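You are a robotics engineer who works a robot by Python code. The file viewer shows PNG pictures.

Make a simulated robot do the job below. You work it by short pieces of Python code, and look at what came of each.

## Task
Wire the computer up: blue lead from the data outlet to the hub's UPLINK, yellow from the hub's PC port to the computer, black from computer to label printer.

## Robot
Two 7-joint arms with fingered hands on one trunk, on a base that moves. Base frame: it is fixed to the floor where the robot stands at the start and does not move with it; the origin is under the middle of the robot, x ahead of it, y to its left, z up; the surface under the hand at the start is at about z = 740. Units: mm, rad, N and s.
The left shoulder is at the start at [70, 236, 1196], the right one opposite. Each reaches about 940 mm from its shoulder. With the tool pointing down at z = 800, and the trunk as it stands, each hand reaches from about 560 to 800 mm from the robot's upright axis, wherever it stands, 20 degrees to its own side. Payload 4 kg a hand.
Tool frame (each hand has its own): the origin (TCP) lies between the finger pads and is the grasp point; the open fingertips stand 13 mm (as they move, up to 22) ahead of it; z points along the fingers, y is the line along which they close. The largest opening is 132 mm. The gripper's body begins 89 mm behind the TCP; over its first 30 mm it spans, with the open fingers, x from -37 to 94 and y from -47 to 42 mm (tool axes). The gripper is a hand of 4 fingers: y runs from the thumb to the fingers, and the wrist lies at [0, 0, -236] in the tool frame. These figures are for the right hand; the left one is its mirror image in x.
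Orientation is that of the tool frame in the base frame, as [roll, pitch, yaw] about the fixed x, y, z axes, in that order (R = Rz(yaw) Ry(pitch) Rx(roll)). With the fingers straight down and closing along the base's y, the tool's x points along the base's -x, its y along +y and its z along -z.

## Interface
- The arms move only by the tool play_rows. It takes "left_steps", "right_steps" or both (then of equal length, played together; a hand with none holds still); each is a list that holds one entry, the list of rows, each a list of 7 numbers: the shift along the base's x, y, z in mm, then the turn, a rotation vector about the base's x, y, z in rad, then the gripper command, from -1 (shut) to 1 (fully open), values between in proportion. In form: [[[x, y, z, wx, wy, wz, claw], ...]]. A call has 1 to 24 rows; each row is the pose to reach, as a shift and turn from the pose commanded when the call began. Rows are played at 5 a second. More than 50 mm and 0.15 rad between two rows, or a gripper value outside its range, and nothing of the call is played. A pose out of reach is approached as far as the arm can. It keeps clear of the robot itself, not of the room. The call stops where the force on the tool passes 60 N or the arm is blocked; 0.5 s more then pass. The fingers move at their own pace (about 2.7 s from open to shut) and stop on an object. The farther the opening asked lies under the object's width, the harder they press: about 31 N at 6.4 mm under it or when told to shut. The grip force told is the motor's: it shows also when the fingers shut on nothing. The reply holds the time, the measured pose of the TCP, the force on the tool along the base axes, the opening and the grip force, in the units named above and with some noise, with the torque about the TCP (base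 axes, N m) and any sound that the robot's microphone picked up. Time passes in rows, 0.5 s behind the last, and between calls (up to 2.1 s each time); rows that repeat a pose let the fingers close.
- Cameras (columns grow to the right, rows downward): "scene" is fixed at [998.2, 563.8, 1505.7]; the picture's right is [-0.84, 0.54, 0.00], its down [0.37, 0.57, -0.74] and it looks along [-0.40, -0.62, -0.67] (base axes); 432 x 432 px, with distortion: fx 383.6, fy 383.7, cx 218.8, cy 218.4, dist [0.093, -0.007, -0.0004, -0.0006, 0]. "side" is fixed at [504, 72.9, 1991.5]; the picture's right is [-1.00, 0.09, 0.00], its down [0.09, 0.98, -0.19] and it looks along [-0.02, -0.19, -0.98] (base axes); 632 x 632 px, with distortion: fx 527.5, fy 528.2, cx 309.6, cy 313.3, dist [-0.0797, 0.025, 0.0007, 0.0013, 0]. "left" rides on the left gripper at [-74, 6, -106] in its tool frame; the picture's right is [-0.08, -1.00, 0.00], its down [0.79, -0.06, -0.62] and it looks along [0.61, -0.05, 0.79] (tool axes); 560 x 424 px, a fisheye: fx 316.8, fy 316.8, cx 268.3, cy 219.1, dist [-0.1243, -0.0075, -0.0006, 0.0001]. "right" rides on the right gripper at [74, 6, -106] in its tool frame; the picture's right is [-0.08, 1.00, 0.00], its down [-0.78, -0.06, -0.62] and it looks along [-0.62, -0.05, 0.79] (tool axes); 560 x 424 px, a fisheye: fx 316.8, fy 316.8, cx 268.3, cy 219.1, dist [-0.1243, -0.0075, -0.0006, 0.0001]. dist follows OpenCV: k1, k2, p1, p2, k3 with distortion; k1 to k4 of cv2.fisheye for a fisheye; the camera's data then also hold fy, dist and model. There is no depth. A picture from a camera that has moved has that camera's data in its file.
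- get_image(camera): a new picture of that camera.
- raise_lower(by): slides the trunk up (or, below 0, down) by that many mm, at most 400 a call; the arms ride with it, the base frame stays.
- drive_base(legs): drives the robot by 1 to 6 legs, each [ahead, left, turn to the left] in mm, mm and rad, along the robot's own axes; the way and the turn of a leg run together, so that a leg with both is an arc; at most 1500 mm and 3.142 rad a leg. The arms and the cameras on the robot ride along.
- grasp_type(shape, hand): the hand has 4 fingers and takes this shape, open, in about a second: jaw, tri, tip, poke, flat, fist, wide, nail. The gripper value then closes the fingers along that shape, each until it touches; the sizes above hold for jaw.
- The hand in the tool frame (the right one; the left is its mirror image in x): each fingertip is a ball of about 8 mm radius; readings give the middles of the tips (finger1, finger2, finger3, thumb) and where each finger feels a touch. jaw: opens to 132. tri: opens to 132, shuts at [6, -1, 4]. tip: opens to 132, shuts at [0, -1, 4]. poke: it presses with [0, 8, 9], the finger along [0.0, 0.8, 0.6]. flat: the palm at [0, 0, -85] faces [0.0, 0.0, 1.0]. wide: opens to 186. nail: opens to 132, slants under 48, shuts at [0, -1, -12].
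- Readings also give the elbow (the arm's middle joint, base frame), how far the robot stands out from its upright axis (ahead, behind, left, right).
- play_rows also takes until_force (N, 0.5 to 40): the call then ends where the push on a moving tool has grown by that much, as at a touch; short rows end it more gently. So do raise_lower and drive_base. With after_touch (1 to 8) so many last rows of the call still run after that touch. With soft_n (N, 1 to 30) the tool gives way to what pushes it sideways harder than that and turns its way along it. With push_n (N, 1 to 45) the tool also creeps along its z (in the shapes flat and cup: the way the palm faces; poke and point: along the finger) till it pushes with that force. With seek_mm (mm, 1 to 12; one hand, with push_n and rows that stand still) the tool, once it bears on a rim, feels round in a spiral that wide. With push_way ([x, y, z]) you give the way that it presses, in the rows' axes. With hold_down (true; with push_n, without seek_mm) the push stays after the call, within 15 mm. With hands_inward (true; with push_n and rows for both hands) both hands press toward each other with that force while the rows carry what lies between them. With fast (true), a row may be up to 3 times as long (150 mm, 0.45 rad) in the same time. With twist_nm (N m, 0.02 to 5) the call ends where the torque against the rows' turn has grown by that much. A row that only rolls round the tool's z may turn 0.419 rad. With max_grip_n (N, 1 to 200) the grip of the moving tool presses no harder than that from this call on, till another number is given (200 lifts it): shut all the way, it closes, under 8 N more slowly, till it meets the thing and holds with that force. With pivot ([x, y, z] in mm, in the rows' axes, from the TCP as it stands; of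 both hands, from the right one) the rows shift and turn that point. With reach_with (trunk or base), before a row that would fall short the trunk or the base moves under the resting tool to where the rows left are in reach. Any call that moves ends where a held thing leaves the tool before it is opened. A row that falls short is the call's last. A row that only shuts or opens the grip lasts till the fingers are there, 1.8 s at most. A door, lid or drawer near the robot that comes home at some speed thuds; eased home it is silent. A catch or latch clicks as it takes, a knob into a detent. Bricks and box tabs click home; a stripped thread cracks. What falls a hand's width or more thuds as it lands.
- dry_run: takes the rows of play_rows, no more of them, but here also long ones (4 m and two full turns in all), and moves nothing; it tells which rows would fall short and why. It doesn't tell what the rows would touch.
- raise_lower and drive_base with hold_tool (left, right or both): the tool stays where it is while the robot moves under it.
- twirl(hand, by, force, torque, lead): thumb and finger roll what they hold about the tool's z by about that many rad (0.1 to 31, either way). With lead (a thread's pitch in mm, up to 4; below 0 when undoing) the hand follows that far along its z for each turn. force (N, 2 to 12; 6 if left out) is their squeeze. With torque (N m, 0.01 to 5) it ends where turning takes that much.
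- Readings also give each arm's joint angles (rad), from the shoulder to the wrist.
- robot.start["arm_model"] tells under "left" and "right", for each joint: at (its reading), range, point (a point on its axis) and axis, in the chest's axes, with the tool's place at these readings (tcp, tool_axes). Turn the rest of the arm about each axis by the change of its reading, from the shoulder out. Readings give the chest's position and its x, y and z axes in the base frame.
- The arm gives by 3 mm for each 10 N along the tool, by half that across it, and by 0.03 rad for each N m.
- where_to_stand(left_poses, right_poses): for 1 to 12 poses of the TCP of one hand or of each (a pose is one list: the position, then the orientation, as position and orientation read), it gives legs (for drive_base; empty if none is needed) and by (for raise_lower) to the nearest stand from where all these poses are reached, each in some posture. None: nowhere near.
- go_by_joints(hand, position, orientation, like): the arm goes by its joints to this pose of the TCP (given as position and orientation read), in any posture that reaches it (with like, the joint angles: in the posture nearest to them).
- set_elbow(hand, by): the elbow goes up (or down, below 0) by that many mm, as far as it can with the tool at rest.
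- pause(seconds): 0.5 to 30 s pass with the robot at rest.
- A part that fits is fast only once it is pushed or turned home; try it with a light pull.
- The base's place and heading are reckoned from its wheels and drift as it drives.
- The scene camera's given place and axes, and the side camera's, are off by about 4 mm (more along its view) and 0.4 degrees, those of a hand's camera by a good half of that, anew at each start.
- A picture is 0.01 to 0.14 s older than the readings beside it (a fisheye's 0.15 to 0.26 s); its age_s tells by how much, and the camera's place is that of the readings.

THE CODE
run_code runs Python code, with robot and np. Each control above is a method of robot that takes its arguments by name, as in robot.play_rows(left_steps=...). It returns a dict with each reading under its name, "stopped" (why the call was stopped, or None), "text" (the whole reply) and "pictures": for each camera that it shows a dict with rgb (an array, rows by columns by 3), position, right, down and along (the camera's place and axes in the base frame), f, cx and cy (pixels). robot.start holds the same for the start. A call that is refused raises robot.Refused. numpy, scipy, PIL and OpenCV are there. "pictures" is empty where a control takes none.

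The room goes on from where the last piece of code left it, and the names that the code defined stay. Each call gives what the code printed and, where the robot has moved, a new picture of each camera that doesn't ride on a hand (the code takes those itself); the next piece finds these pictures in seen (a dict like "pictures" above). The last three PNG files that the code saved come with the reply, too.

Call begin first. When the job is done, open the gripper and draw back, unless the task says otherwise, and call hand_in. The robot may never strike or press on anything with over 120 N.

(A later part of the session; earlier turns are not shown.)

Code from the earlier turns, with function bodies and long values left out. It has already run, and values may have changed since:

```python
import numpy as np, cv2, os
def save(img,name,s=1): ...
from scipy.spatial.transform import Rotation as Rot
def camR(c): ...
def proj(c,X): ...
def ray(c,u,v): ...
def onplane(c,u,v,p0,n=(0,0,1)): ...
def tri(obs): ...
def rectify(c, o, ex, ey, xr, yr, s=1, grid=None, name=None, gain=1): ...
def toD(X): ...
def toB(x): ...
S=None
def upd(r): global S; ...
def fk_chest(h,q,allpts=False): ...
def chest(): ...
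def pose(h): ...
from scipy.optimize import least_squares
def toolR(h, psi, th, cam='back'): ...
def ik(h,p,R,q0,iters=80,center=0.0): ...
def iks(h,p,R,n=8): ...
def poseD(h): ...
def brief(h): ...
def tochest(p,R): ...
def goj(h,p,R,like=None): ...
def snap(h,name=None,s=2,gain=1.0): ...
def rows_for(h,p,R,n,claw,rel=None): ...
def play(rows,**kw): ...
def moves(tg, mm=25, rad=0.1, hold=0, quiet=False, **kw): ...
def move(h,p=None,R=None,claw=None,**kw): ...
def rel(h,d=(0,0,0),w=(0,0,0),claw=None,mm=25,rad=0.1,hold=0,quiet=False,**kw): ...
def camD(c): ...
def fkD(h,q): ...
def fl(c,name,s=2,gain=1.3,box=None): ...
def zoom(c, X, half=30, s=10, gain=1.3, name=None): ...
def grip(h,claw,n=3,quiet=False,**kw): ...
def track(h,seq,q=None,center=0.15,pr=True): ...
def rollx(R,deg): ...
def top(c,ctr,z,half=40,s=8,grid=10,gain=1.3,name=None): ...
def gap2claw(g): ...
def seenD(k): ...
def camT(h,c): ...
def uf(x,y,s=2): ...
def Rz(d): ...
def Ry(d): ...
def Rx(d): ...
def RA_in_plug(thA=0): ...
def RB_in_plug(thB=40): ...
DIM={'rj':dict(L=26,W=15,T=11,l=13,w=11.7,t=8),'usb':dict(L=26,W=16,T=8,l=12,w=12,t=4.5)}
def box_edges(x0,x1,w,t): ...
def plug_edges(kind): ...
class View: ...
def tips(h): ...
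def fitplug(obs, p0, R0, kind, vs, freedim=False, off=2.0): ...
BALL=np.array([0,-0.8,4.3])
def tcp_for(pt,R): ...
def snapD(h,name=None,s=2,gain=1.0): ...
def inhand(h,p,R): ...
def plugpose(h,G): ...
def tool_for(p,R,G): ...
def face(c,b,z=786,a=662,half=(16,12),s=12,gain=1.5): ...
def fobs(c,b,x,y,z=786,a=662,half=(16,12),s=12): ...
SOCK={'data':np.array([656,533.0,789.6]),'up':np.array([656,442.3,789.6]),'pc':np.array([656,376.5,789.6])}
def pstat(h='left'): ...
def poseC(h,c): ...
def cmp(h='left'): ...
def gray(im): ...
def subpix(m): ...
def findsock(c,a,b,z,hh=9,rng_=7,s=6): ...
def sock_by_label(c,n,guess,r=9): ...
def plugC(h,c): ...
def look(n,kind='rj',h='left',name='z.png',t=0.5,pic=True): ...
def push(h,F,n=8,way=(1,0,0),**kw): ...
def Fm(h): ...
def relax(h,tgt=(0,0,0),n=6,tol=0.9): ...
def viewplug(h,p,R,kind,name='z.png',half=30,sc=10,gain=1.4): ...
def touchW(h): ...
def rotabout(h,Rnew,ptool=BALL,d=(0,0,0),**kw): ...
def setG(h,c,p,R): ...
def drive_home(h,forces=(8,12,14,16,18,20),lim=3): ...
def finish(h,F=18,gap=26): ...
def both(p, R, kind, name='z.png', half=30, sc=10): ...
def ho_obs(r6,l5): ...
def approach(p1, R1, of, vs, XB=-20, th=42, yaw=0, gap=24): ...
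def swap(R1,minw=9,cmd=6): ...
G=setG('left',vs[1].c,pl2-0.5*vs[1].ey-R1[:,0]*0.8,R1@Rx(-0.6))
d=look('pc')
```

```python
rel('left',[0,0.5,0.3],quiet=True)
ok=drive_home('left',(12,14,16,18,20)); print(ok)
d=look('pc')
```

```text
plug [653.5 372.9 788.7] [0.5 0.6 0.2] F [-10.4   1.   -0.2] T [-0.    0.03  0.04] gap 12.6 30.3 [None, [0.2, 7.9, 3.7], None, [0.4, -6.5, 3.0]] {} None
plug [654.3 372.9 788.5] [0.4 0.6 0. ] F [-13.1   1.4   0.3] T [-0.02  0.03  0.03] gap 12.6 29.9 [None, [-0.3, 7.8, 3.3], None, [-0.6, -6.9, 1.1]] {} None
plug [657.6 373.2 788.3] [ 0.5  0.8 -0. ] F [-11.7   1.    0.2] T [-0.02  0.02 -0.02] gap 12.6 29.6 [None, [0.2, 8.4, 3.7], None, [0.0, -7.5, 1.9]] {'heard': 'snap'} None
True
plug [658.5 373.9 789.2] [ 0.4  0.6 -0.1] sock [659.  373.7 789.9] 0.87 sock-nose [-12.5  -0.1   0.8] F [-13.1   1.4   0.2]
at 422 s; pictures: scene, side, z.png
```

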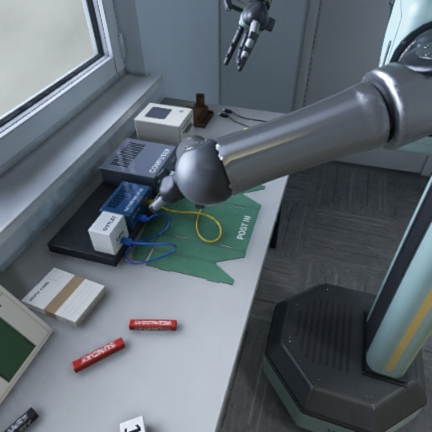

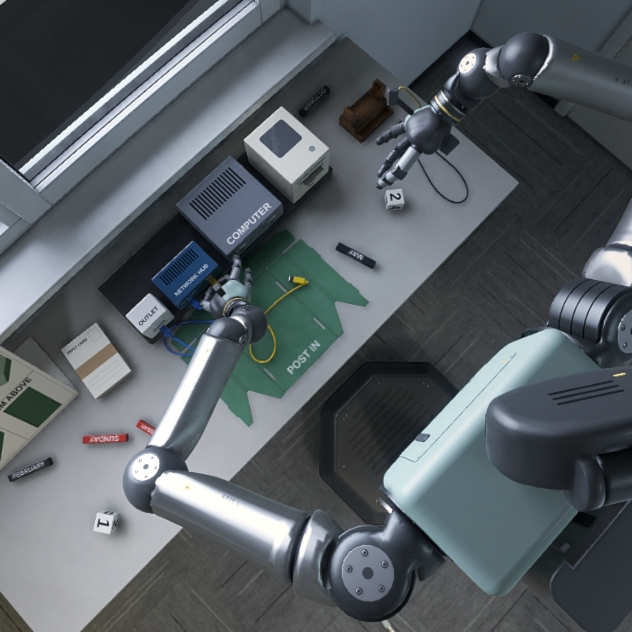

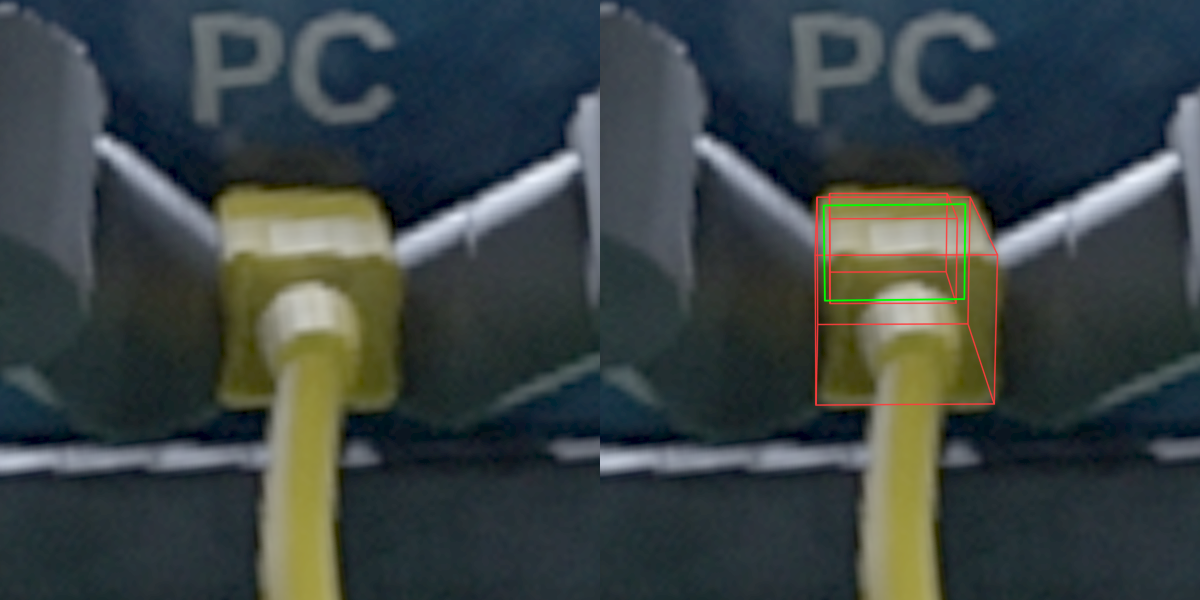

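```python
finish('left')
move('left',[545,250,830],toolR('left',0,15),hold=3)
c1=snapD('left'); fl(c1,'l1.png')
top(c1,[510,230],756,half=50,s=7,name='z.png');
```

```text
plug [658.  373.2 788.1] [ 0.5  0.9 -0.1] F [-16.9   2.2   0.7] T [0.03 0.07 0.  ] gap 12.6 29.7 [None, [-0.5, 7.6, 3.6], None, [-0.9, -7.2, 2.2]] {} None
plug [657.5 373.5 788.1] [ 0.4  0.7 -0. ] F [-10.4  -0.5   0.2] T [-0.03  0.01  0.  ] gap 12.6 30.0 [None, [0.3, 7.1, 4.3], None, [0.1, -7.6, 2.4]] {} None
plug [657.7 374.1 789.9] [0.4 0.5 0.2] F [-3.5 -0.   0. ] T [-0.    0.04  0.03] gap 12.4 29.6 [None, [-0.2, 8.2, 4.1], None, [-0.2, -7.0, 2.1]] {} None
plug [657.6 373.9 790.3] [0.4 0.4 0.2] F [-2.6 -0.6 -0.6] T [-0.    0.03 -0.07] gap 12.4 29.9 [None, [0.3, 7.9, 3.8], None, [-0.5, -7.8, 1.6]] {} None
left pos [605.1 373.8 866.8] z [ 0.66 -0.08 -0.75] y [-0.07 -1.    0.05] F [-0.5  0.5 -0.3] gap 28.0 grip 0.2 q [ 1.32  0.61 -1.73  1.9  -0.88 -0.92  0.95] elb [ 364.  692. 1182.] stop None
left pos [545.4 249.8 829.6] z [ 0.26  0.   -0.97] y [ 0. -1. -0.] F [-0.6 -0.8  0.1] gap 28.0 grip 0.1 q [ 1.42  0.1  -1.77  1.48 -1.3  -0.38  1.37] elb [ 411.  521. 1202.] stop None
at 440 s; pictures: scene, side, l1.png, z.png
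```

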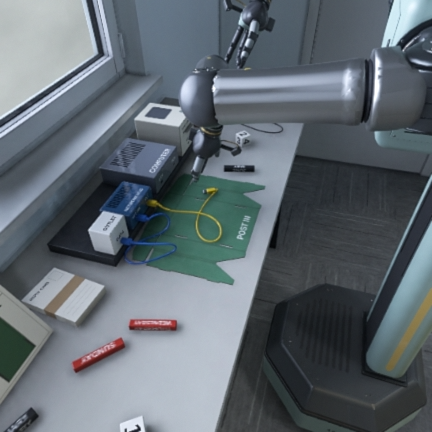

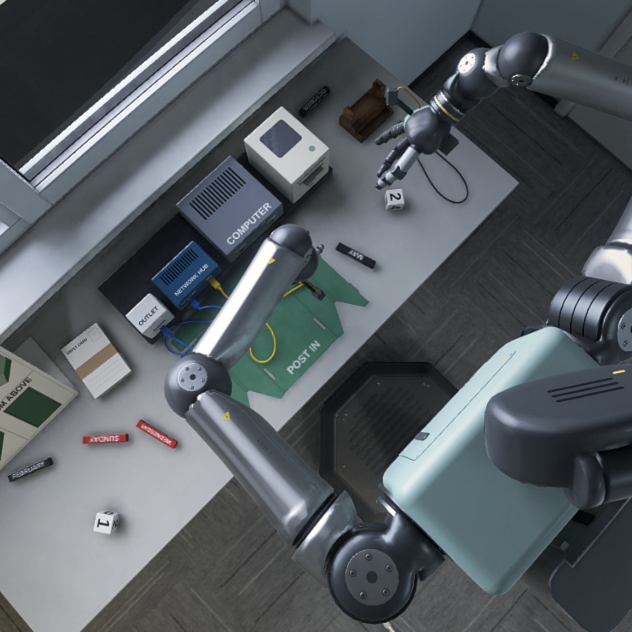

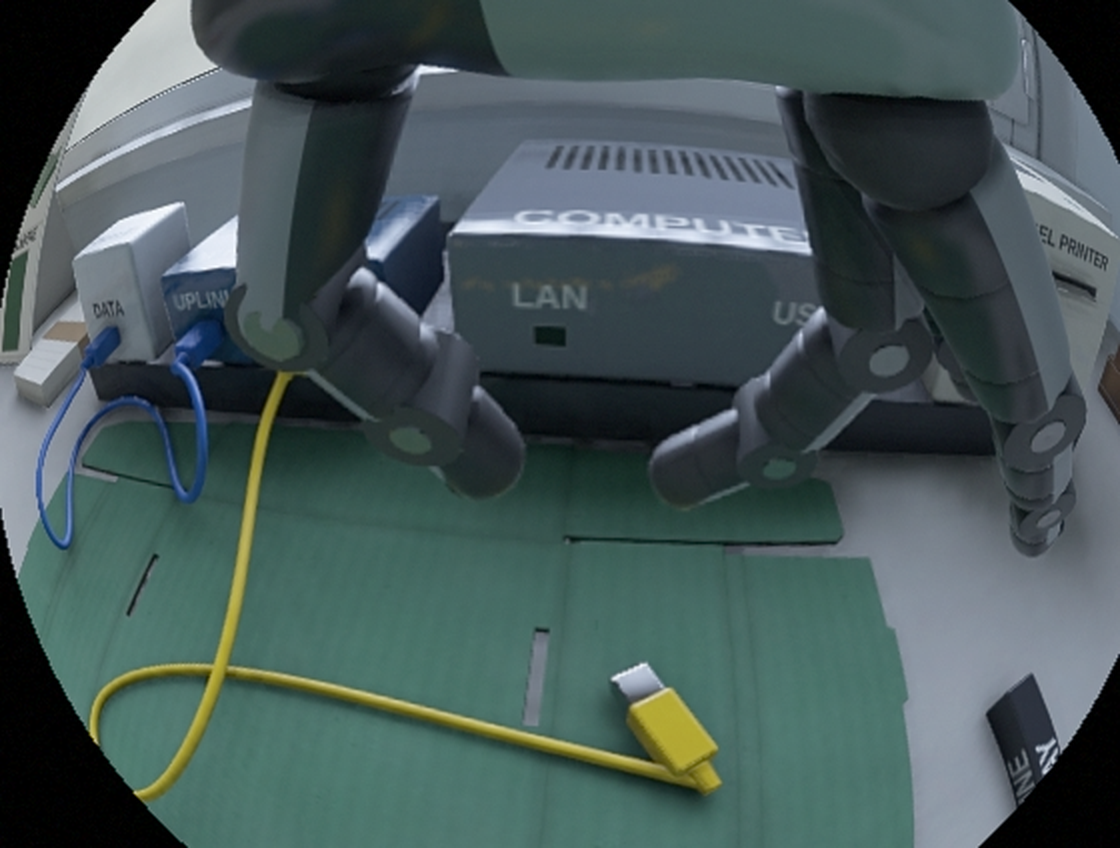

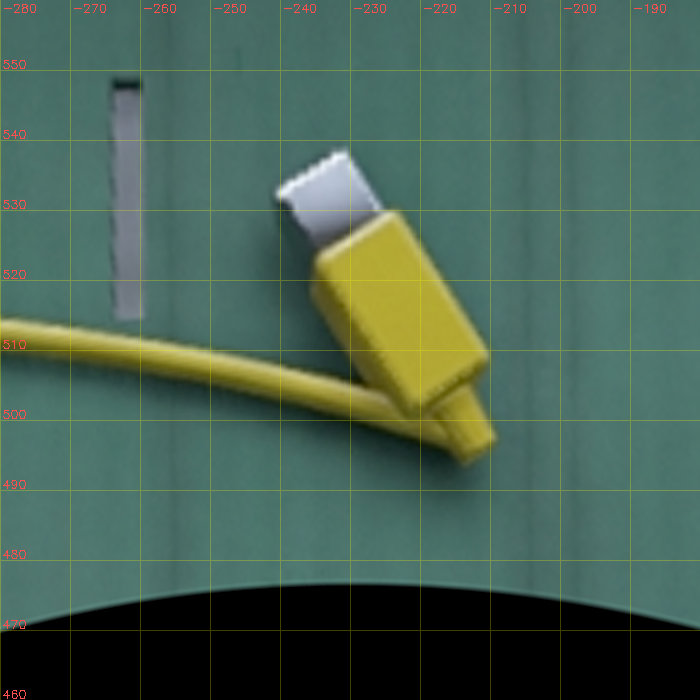

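```python
rel('left',[0,60,30],quiet=True)
r=upd(robot.drive_base(legs=[[0,-150,0]])); print(r['stopped'],r['robot x, y, heading'],toD(list(r['robot x, y, heading'][:2])+[0]))
pq=np.array([526.5,229.3,749.5]); Rq=Rz(32)
RB=Rq@Rz(-2)@rollx(toolR('left',0,28),0.5)
move('left',tcp_for(pq+Rq@np.array([-10,0,28]),RB),RB,claw=gap2claw(26),mm=15,hold=3)
v=viewplug('left',pq,Rq,'rj',half=35,sc=9)
```

```text
None [97.5, 86.8, -0.878] [ -3.14 130.5    0.  ]
left pos [515.7 223.1 782. ] z [ 0.4   0.24 -0.88] y [ 0.51 -0.86 -0.01] F [-0.4  0.1  0.5] gap 28.0 grip 0.0 q [ 1.49  0.15 -2.1   1.71 -1.32 -0.57  2.17] elb [ 413.  388. 1214.] stop None
at 446 s; pictures: scene, side, z.png
```

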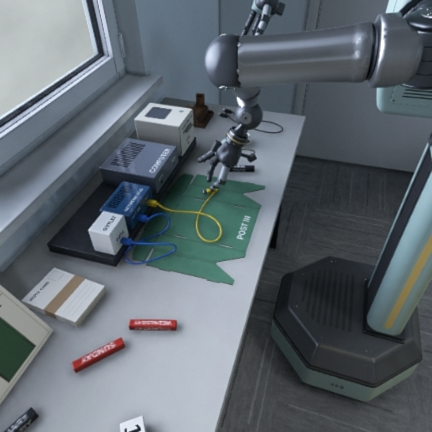

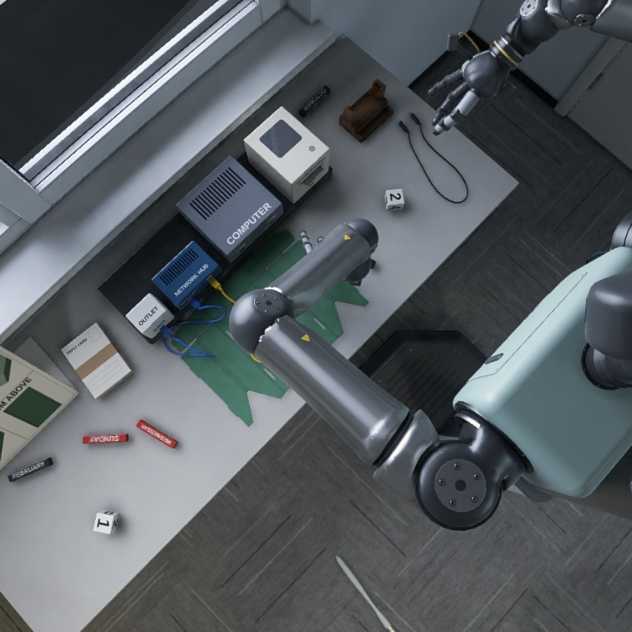

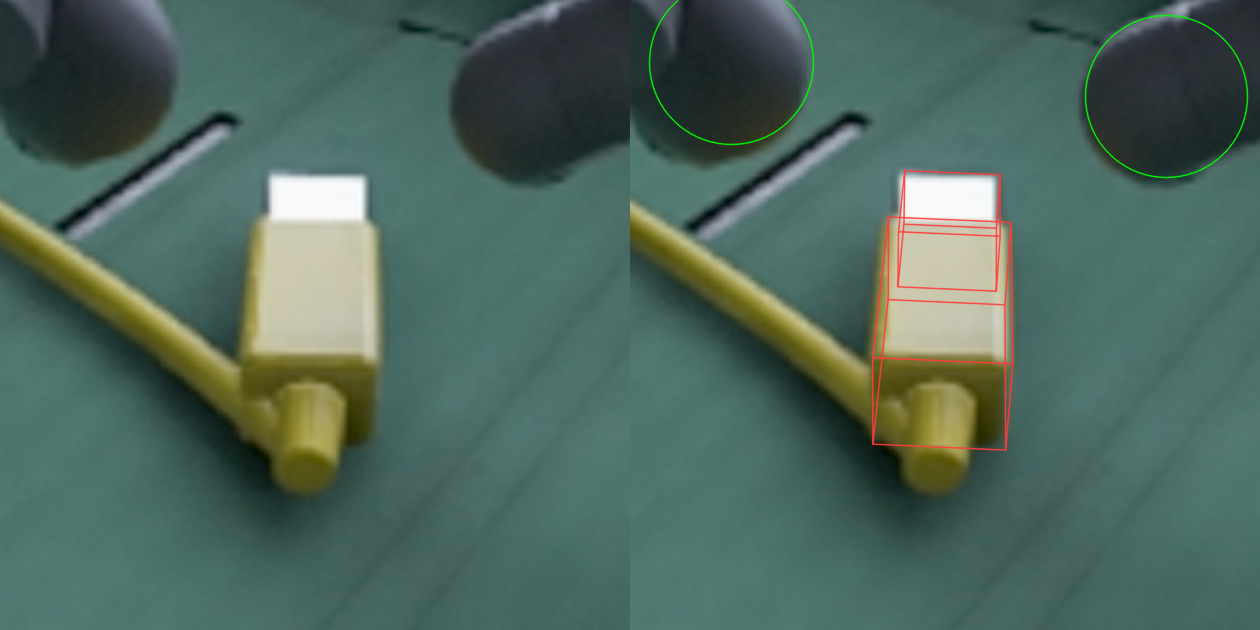

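```python
rel('left',Rq@np.array([6,0.3,-14]),claw=gap2claw(20),mm=6,hold=2,quiet=True)
rel('left',[0,0,-16],mm=1.5,until_force=2); print(touchW('left'),(tips('left')[[1,3]]-pq)@Rq)
v=viewplug('left',pq,Rq,'rj',half=35,sc=9)
```

```text
left pos [518.3 226.7 760.2] z [ 0.4   0.24 -0.89] y [ 0.5  -0.86 -0.01] F [-0.2 -0.1  1.2] gap 21.1 grip 0.1 q [ 1.47  0.14 -2.14  1.66 -1.26 -0.58  2.13] elb [ 412.  385. 1199.] stop stopped in row 8 (left hand): the force on the tool changed by as much as was asked; the commanded pose now lies on the row's line, as far along as the tool got
None [[ -6.98 -16.21   6.21]
 [ -5.99  22.06   8.66]]
at 449 s; pictures: scene, side, z.png
```

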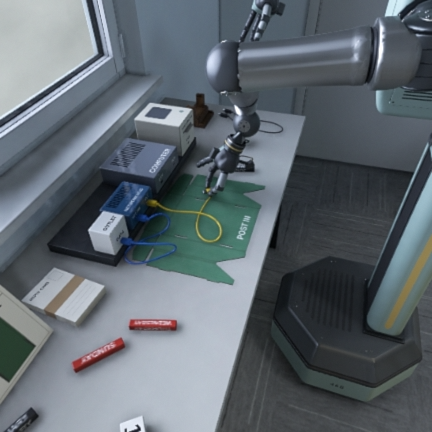

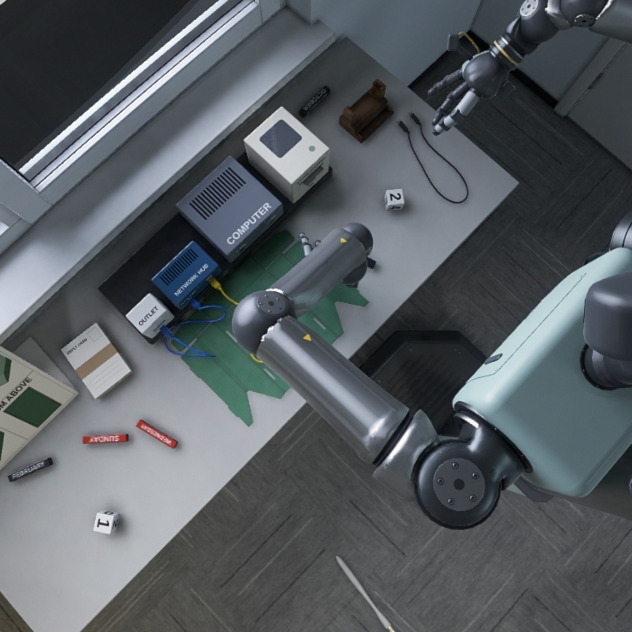

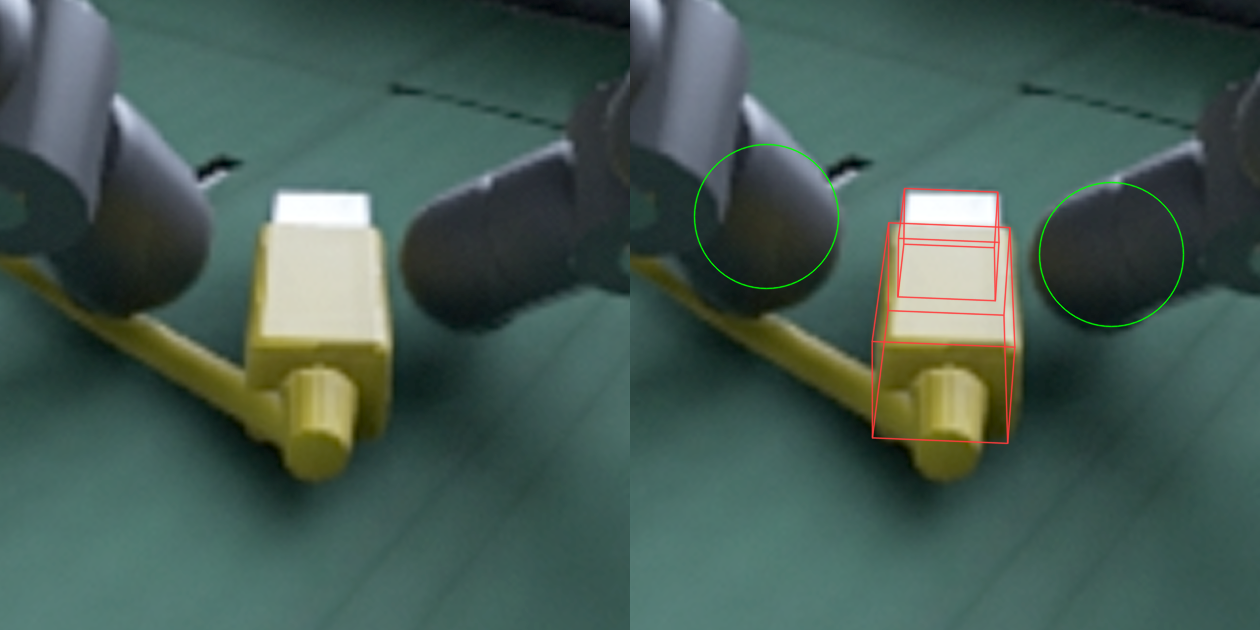

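```python
rel('left',[0,0,1.5],quiet=True)
rel('left',Rq@np.array([2.5,-2.0,0]),claw=gap2claw(17),hold=2,quiet=True)
rel('left',[0,0,-8],mm=1,until_force=2); print(touchW('left'),(tips('left')[[1,3]]-pq)@Rq)
rel('left',[0,0,0.4],quiet=True)
grip('left',gap2claw(6),n=5,max_grip_n=5)
rel('left',[0,0,8],mm=3,hold=1); print(S.get('left_touch'))
v=viewplug('left',pq+[0,0,8],Rq,'rj',half=35,sc=9)
```

```text
left pos [524.1 227.6 760.1] z [ 0.4   0.24 -0.88] y [ 0.5  -0.86 -0.01] F [0.3 1.  0. ] gap 16.0 grip 0.1 q [ 1.46  0.14 -2.14  1.65 -1.25 -0.58  2.12] elb [ 414.  384. 1199.] stop stopped in row 4 (left hand): the force on the tool changed by as much as was asked; the commanded pose now lies on the row's line, as far along as the tool got
None [[ -1.26 -15.86   5.78]
 [ -0.95  17.63   7.48]]
left claw -0.9090909090909091 gap 10.3 grip 5.1 [[-22.9, 88.4, -1.9], [0.3, 13.4, 5.0], [23.2, 87.0, -0.2], [0.2, -14.9, 3.9]] {'left_touch': [[-26.4, 88.8, 4.0], [-0.6, 6.6, 4.5], None, [0.0, -8.7, 4.5]]} None
left pos [523.5 226.9 766.7] z [ 0.4   0.24 -0.88] y [ 0.51 -0.86 -0.01] F [0.6 0.2 0.1] gap 10.3 grip 4.8 q [ 1.48  0.15 -2.13  1.67 -1.27 -0.57  2.13] elb [ 416.  389. 1206.] stop None
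[None, [-0.1, 7.1, 4.6], None, [-0.4, -8.0, 3.8]]
at 456 s; pictures: scene, side, z.png
```

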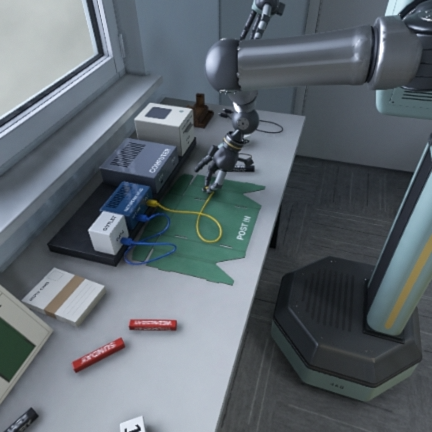

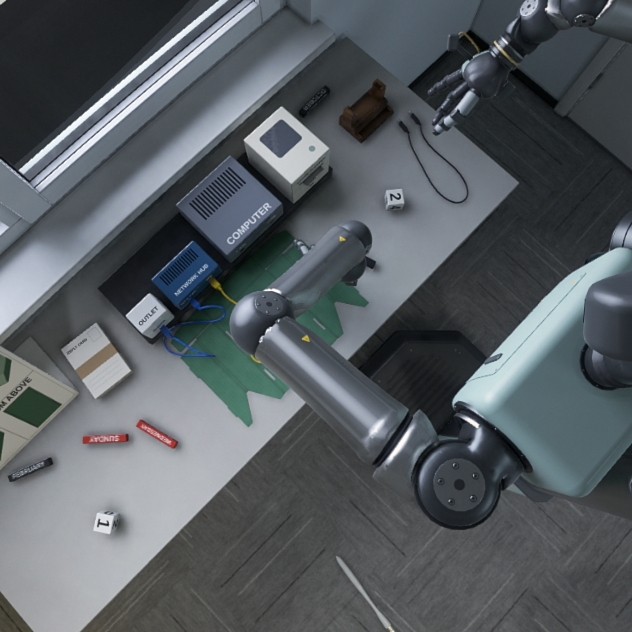

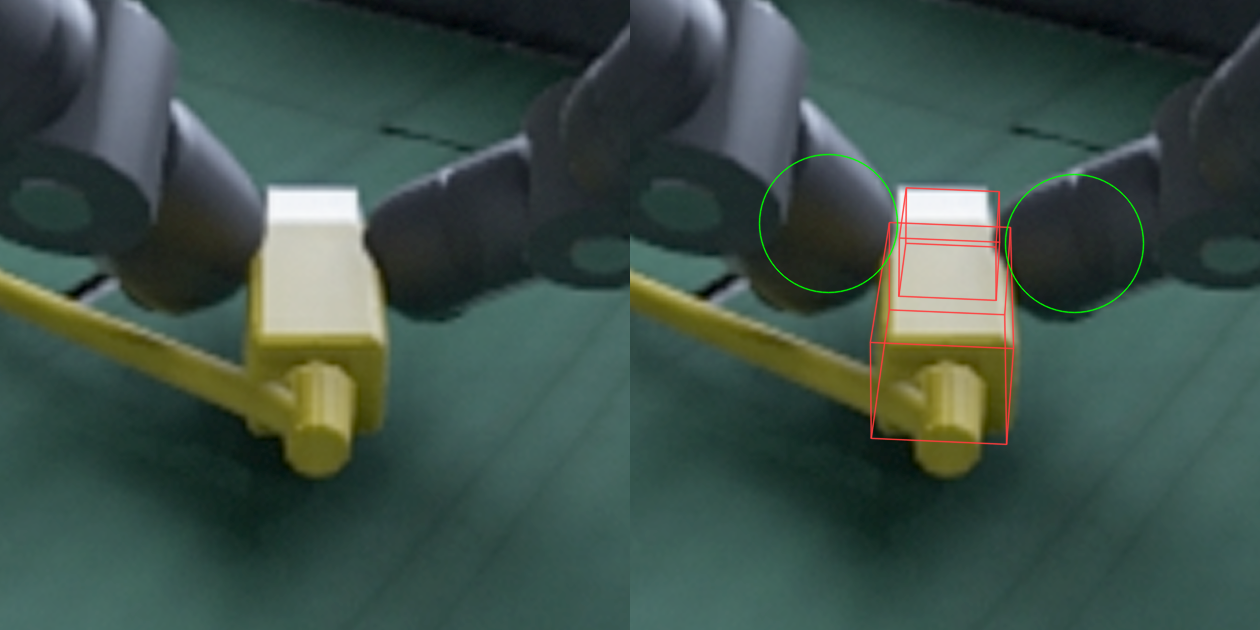

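```python
G=setG('left',v.c,pq+[0,0,8.4],Rq@Rz(2))
move('left',*tool_for([548,222,758],Rz(-28),G),mm=6,rad=0.08,quiet=True)
rel('left',[0,0,-12],mm=1.5,until_force=2,quiet=True)
c=snapD('left'); pq,Rq=plugC('left',c); pq=(pq+plugpose('left',G)[0])/2; print(pq)
grip('left',gap2claw(22),n=3,quiet=True)
rel('left',[0,0,6]+Rq@np.array([-14,0,0]),mm=5,hold=2)
Rq=Rz(Rot.from_matrix(Rq).as_euler('xyz',degrees=True)[2]); pq[2]=749.5
v=viewplug('left',pq,Rq,'rj',half=35,sc=9)
```

```text
left pos [544.7 222.1 761.5] z [ 0.4  -0.24 -0.88] y [-0.53 -0.85 -0.01] F [-0.6  0.   0.3] gap 10.3 grip 4.7 q [ 1.47  0.58 -2.17  1.82 -0.5  -0.5   0.47] elb [ 369.  533. 1207.] stop stopped in row 7 (left hand): the force on the tool changed by as much as was asked; the commanded pose now lies on the row's line, as far along as the tool got
[548.01 221.18 751.76]
left pos [531.6 229.5 765.5] z [ 0.4  -0.24 -0.88] y [-0.53 -0.85 -0.01] F [0.3 0.1 0.2] gap 19.5 grip 0.1 q [ 1.48  0.62 -2.17  1.87 -0.51 -0.53  0.47] elb [ 367.  544. 1210.] stop None
at 465 s; pictures: scene, side, z.png
```

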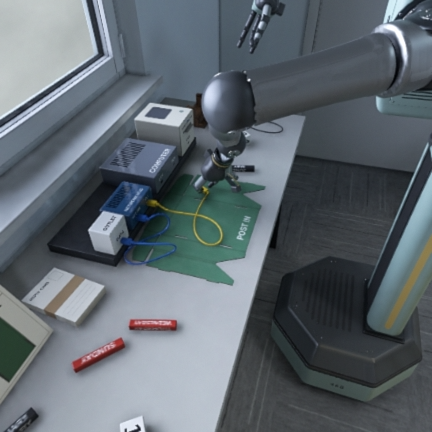

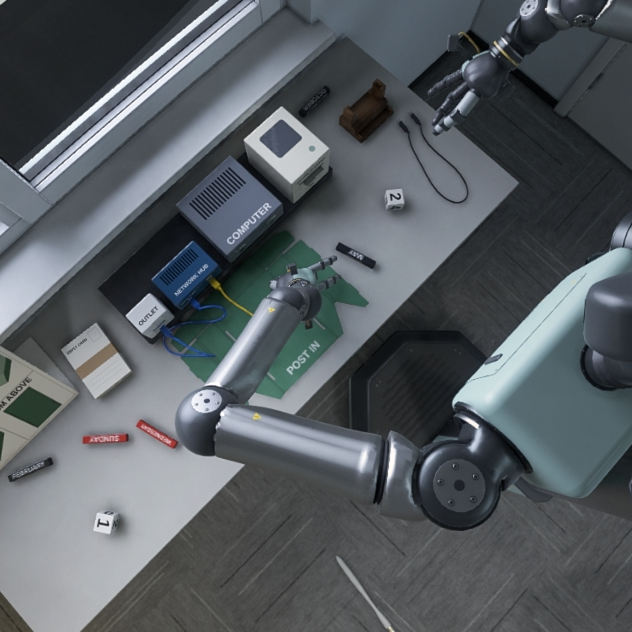

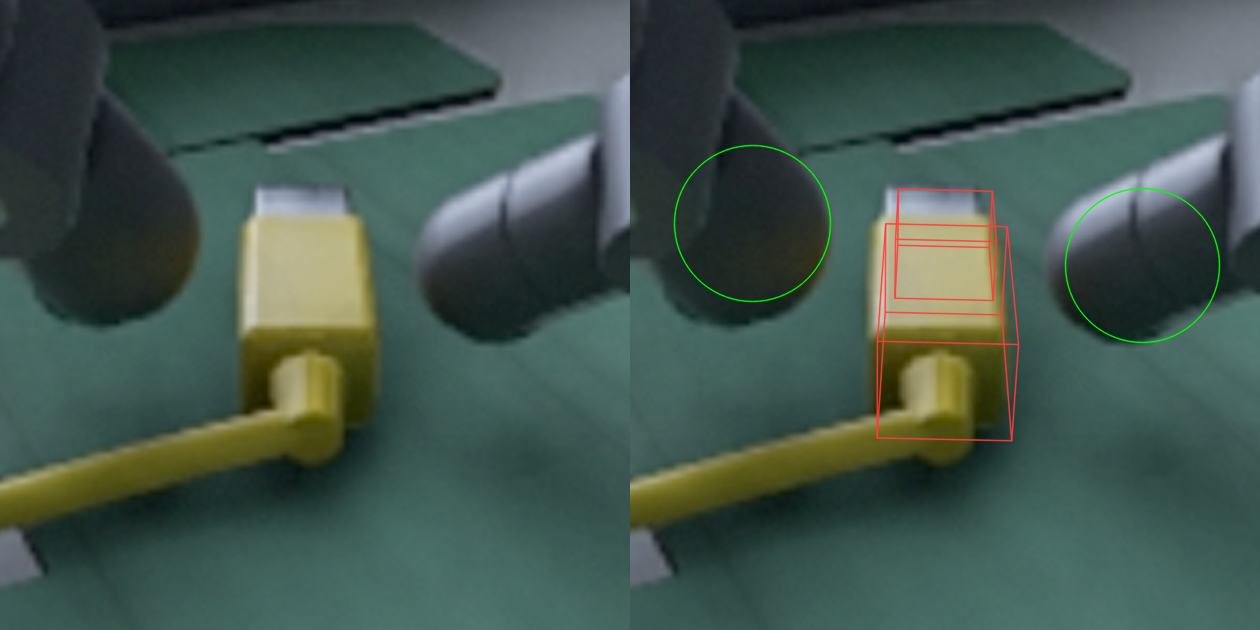

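```python
pq=pq+Rq@np.array([0,1.2,0])
rel('left',Rq@np.array([-1,0,0]),quiet=True)
rel('left',[0,0,-12],mm=1.5,until_force=2); print(touchW('left'),(tips('left')[[1,3]]-pq)@Rq)
rel('left',[0,0,0.3],quiet=True)
grip('left',gap2claw(6),n=5,max_grip_n=6)
rel('left',[0,0,20],mm=4,hold=1,quiet=True)
grip('left',gap2claw(6),n=5,max_grip_n=20)
v=viewplug('left',pq+[0,0,20],Rq,'rj',half=20,sc=16)
```

```text
left pos [531.1 230.  759.4] z [ 0.4  -0.24 -0.88] y [-0.53 -0.85 -0.01] F [-0.2 -0.2  0. ] gap 20.8 grip 0.1 q [ 1.46  0.62 -2.18  1.86 -0.49 -0.53  0.45] elb [ 365.  539. 1204.] stop stopped in row 7 (left hand): the force on the tool changed by as much as was asked; the commanded pose now lies on the row's line, as far along as the tool got
None [[-17.42 -21.03   3.81]
 [-15.38  19.1    6.46]]
left claw -0.9090909090909091 gap 9.7 grip 3.4 [[-22.4, 89.6, -2.7], [0.0, 12.7, 5.8], [23.5, 88.3, -1.9], [0.2, -15.3, 4.4]] {'left_touch': [[-26.1, 89.8, 3.7], [0.5, 6.5, 5.3], None, [-0.6, -6.9, 3.9]]} None
left claw -0.9090909090909091 gap 9.0 grip 6.9 [[-22.6, 79.0, 2.7], [0.3, 13.6, 4.9], [23.6, 78.5, 2.5], [0.2, -15.3, 4.4]] {'left_touch': [None, [0.5, 6.5, 4.4], None, [0.3, -7.2, 4.4]]} None
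at 472 s; pictures: scene, side, z.png
```

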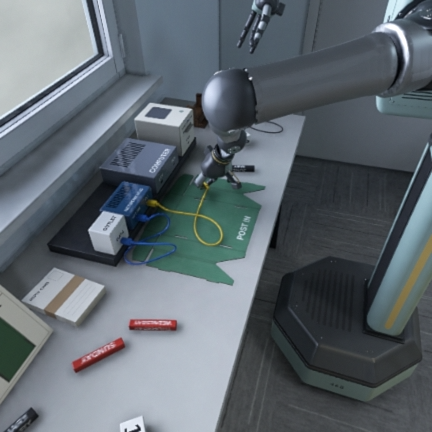

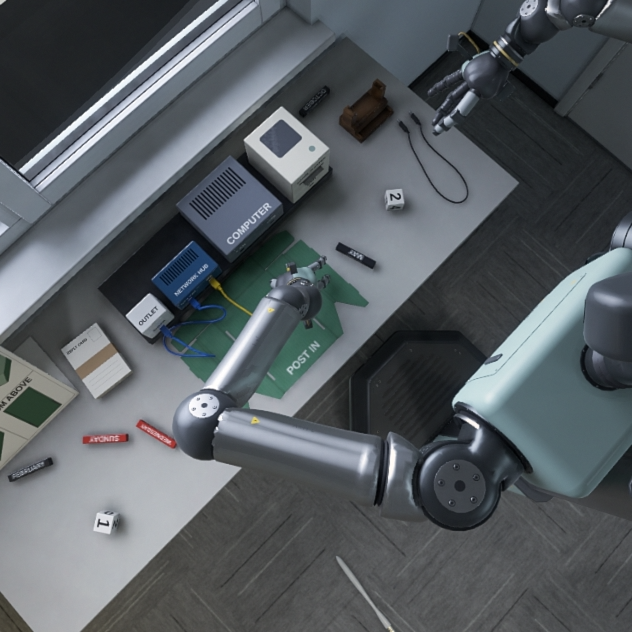

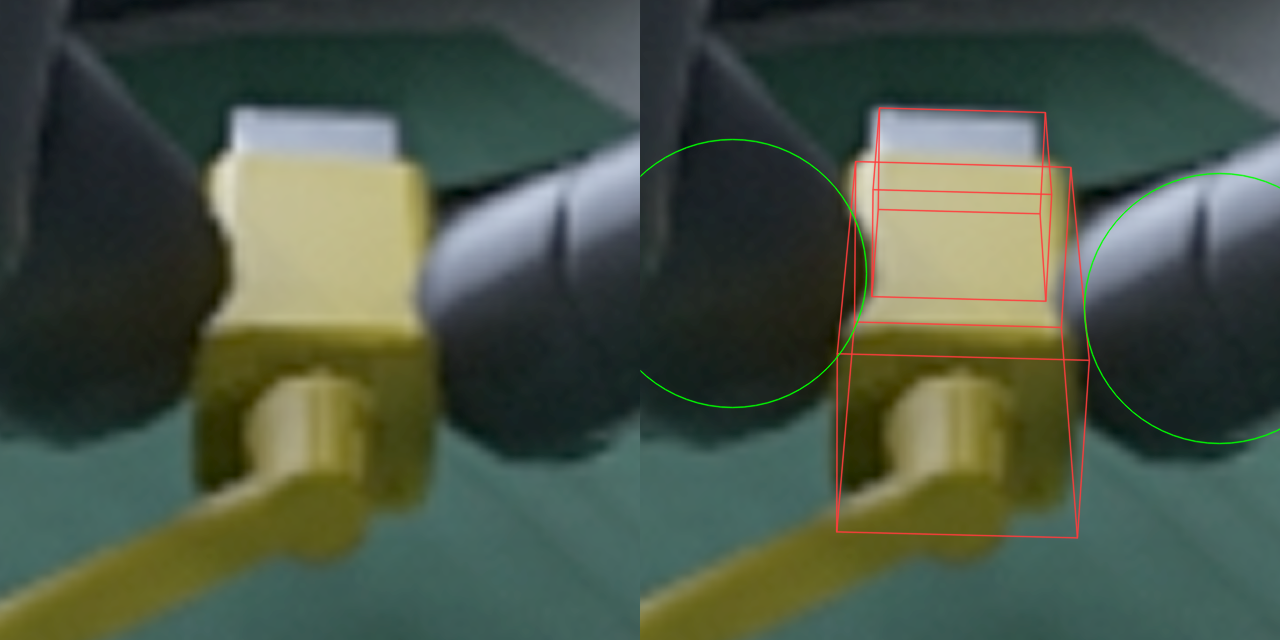

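```python
def fit1(v,p,R,kind,pts):
    ks=[(1,1,1,'n'),(1,-1,1,'n'),(0,1,1,'b'),(0,-1,1,'b'),(-1,1,1,'b'),(-1,-1,1,'b'),(-1,1,-1,'b'),(-1,-1,-1,'b')]
    d0=DIM[kind]
    def corner(k):
        sx,sy,sz,part=k
        return np.array([sx*d0['L'],sy*d0['W']/2,sz*d0['T']/2]) if part=='b' else np.array([sx*d0['l'],sy*d0['w']/2,sz*d0['t']/2])
    def f(x):
        RR=R@Rot.from_rotvec(x[3:6]).as_matrix(); r=[]
        for k,px in zip(ks,pts):
            if px: r+=list((v.px(p+x[:3]+RR@corner(k))-px)/v.sc/0.25)
        return np.r_[r,x[:3]/5,(x[:3]@v.w)/0.7,x[3:]/0.3]
    s=least_squares(f,np.zeros(6)); x=s.x
    print('dp',R.T@x[:3],'rot',np.degrees(x[3:]),'rms',np.sqrt(np.mean(s.fun[:-7]**2))*0.25)
    return p+x[:3],R@Rot.from_rotvec(x[3:]).as_matrix()
pp,RR=fit1(v,pq+[0,0,20],Rq,'rj',[(231,107),(400,115),(210,152),(427,162),(194,330),(441,336),(192,508),(429,515)])
G=setG('left',v.c,pp,RR); print(G[1].T@(BALL-G[0]))
cs=[]
for p_ in [[600,215,825],[600,290,825]]:
    move('left',*tool_for(p_,Rz(0),G),mm=12,hold=3,quiet=True); cs.append(snapD('left'))
for n in ['lan','usb']:
    ob=[]
    for c in cs:
        X,m=findsock(c,659,SOCK[n][1],789,9 if n!='usb' else 5.5); print(n,X,round(m,2))
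        if m>0.75: ob.append((c,)+tuple(proj(c,X)))
    if len(ob)>1: print('  ',tri(ob))
```

```text
dp [0.59 0.41 0.13] rot [0.56 2.33 0.12] rms 0.12989207369157307
[-16.88  -1.12   4.59]
lan [659.   272.77 789.1 ] 0.83
lan [659.   266.17 782.  ] 0.53
usb [659.   169.53 787.43] 0.37
usb [659.   172.01 789.67] 0.96
at 476 s; pictures: scene, side
```

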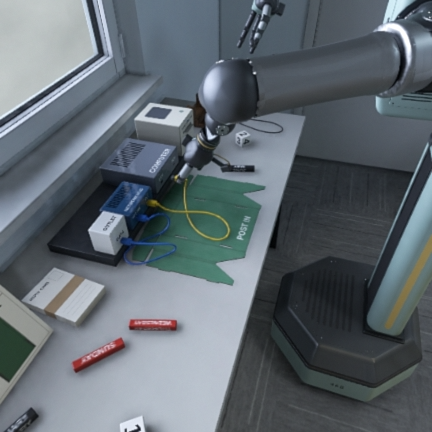

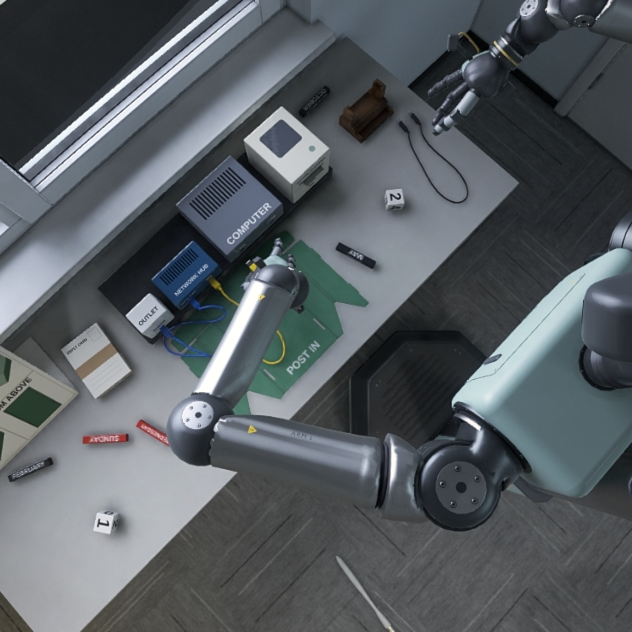

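```python
SOCK['lan']=np.array([659,272.4,789.0]); SOCK['usb']=np.array([659,172.2,789.2]); SOCK['prn']=np.array([659,36.9,789.2])
move('left',*tool_for(SOCK['lan']-[32,0,-3],np.eye(3),G),mm=10,quiet=True)
move('left',*tool_for(SOCK['lan']-[19,0,0],np.eye(3),G),mm=5,hold=2,until_force=3)
d=look('lan')
```

```text
left pos [621.4 269.3 797.7] z [ 0.5  -0.04 -0.86] y [-0.07 -1.    0.  ] F [-0.3  1.  -1. ] gap 9.3 grip 8.0 q [ 1.49  0.56 -2.03  1.69 -0.77 -0.57  0.94] elb [ 377.  524. 1215.] stop None
plug [639.9 271.5 787.7] [-0.   0.1 -0.4] sock [659.  272.9 787.5] 0.9 sock-nose [ 6.1  1.4 -0.2] F [ 0.  -0.4 -0.1]
at 480 s; pictures: scene, side, z.png
```

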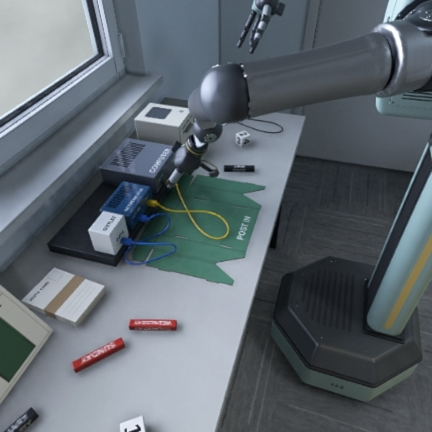

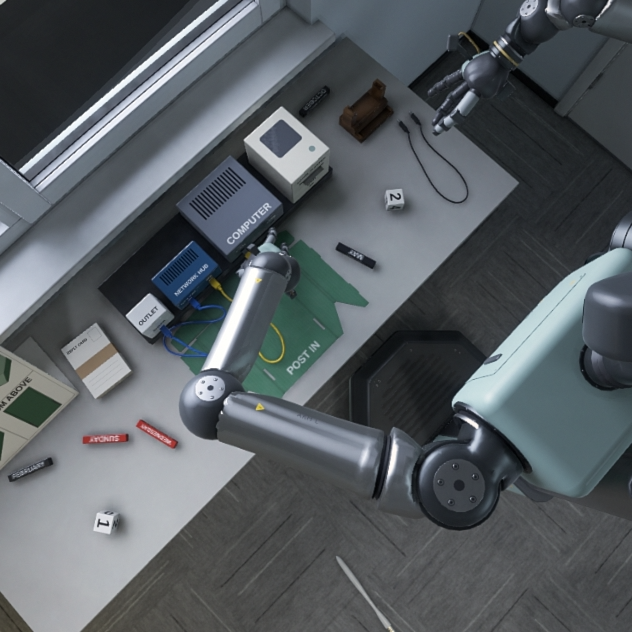

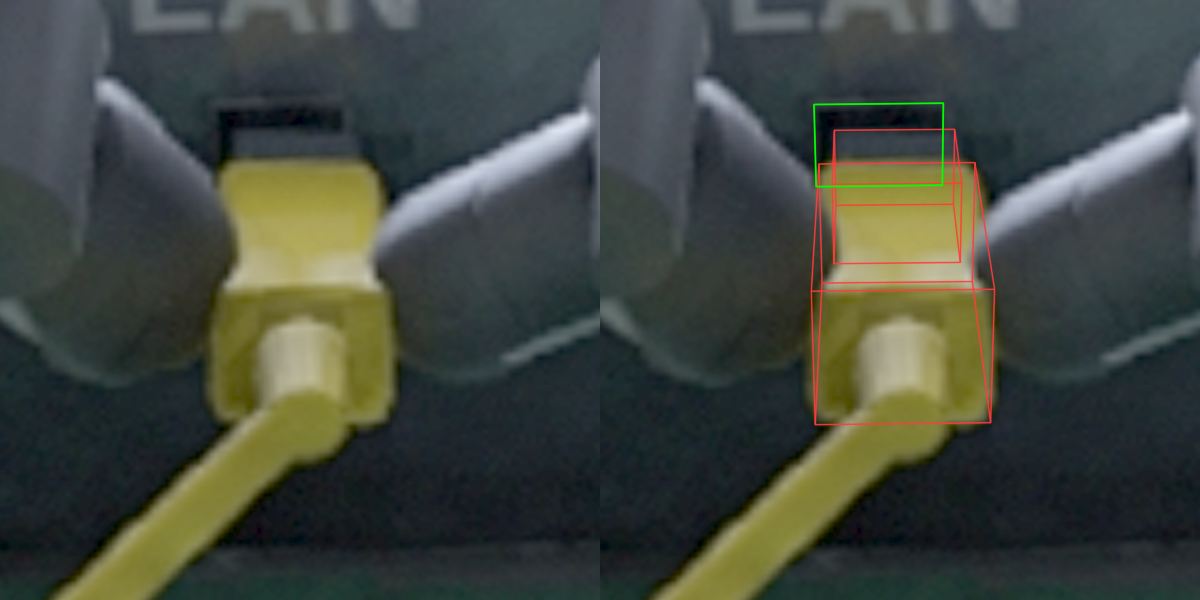

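```python
rel('left',[2,1.4,-0.1],hold=1,quiet=True)
rel('left',[13,0,0],mm=1,until_force=5,quiet=True); pstat()
ok=drive_home('left',(7,9,11,13)); print(ok)
d=look('lan')
```

```text
left pos [629.6 273.3 797.1] z [ 0.5  -0.04 -0.86] y [-0.07 -1.    0.  ] F [ 0.5  0.5 -0.1] gap 9.9 grip 18.6 q [ 1.48  0.56 -2.03  1.66 -0.76 -0.56  0.92] elb [ 375.  521. 1216.] stop stopped in row 9 (left hand): the force on the tool changed by as much as was asked; the commanded pose now lies on the row's line, as far along as the tool got
plug [648.6 274.9 788.8] [-0.2  0.1 -0.3] F [ 0.5  0.5 -0.1] T [-0.01 -0.03 -0.02] gap 9.9 18.6 [None, [0.0, 7.7, 4.8], None, [0.1, -9.1, 2.7]] {} stopped in row 9 (left hand): the force on the tool changed by as much as was asked; the commanded pose now lies on the row's line, as far along as the tool got
plug [649.2 274.4 788.4] [-0.1  0.2 -0.4] F [-4.3  0.4  0.9] T [-0.03 -0.01 -0.01] gap 10.3 20.3 [None, [-0.1, 7.7, 5.5], None, [-0.3, -7.0, 3.7]] {} None
plug [650.4 274.6 788.7] [-0.1  0.3 -0.5] F [-7.7  0.6  1.4] T [-0.01  0.02  0.04] gap 10.4 19.1 [None, [-0.2, 6.2, 4.3], None, [0.9, -7.9, 2.9]] {} None
plug [650.5 273.2 790.1] [-0.1  0.3 -0.5] F [-10.    1.    1.6] T [0.   0.   0.02] gap 10.5 20.1 [None, [-0.2, 7.0, 4.8], None, [-0.1, -7.3, 2.4]] {} None
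plug [651.8 275.2 789.9] [-0.1  0.4 -0.7] F [-11.6   0.7   1.8] T [-0.05  0.04  0.02] gap 10.5 20.5 [None, [0.1, 6.9, 4.7], None, [-0.6, -7.1, 2.9]] {} None
False
plug [653.5 274.3 789. ] [-0.1  0.6 -0.7] sock [659.  273.5 789.1] 0.67 sock-nose [-7.5 -0.6  0.2] F [-12.5   0.7   1.3]
at 489 s; pictures: scene, side, z.png
```

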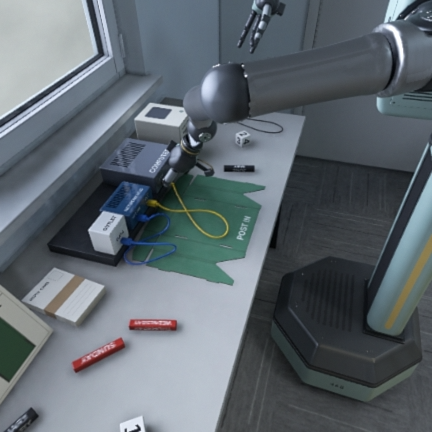

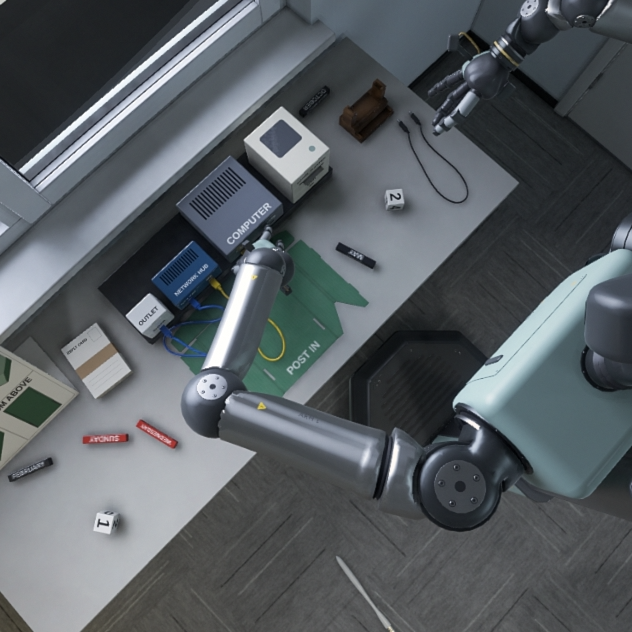

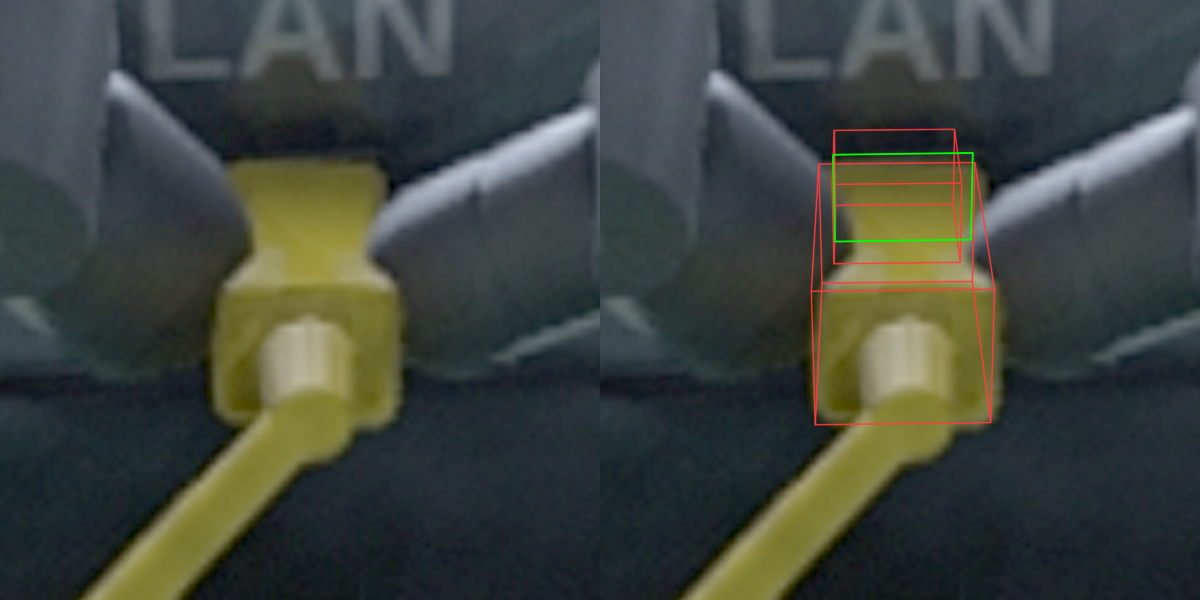

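```python
def relax(h,tgt=(0,0,0),n=7,tol=1.0):
    g=0.12
    last=None
    for i in range(n):
        upd(robot.pause(seconds=0.5)); e=Fm(h)-np.array(tgt)
        if np.abs(e).max()<tol: break
        if last is not None and e@last<0: g*=0.5
        last=e; rel(h,np.clip(e*g*np.array([1.2,0.8,1]),-2.5,2.5),quiet=True)
    pstat(h)
relax('left')
c=snapD('left'); pp,RR=plugC('left',c); pp=(pp+plugpose('left',G)[0])/2; print(pp)
grip('left',gap2claw(19),n=3)
RB=Rz(-2.5)@RB_in_plug(42)
rotabout('left',RB,d=[-2.2,0,-5],mm=3,rad=0.06,hold=2)
v=viewplug('left',pp,np.eye(3),'rj',half=25,sc=12,gain=1.8)
```

```text
plug [651.4 274.8 791.4] [-0.2  0.  -0.4] F [-2.3 -0.8 -1. ] T [0.01 0.02 0.01] gap 9.6 17.2 [None, [0.1, 7.2, 5.2], None, [0.4, -7.2, 4.5]] {} None
[652.05 274.89 791.23]
left claw -0.7121212121212122 gap 18.8 grip 0.0 [[-23.3, 102.3, -12.3], [0.3, 17.3, 5.7], [23.0, 101.3, -12.8], [0.2, -18.9, 4.1]] {} None
left pos [629.6 272.7 794.2] z [ 0.66 -0.1  -0.74] y [-0.09 -0.99  0.05] F [ 0.2 -0.6 -0.2] gap 18.6 grip 0.0 q [ 1.43  0.65 -2.12  1.76 -0.37 -0.76  0.71] elb [ 358.  551. 1194.] stop None
at 499 s; pictures: scene, side, z.png
```

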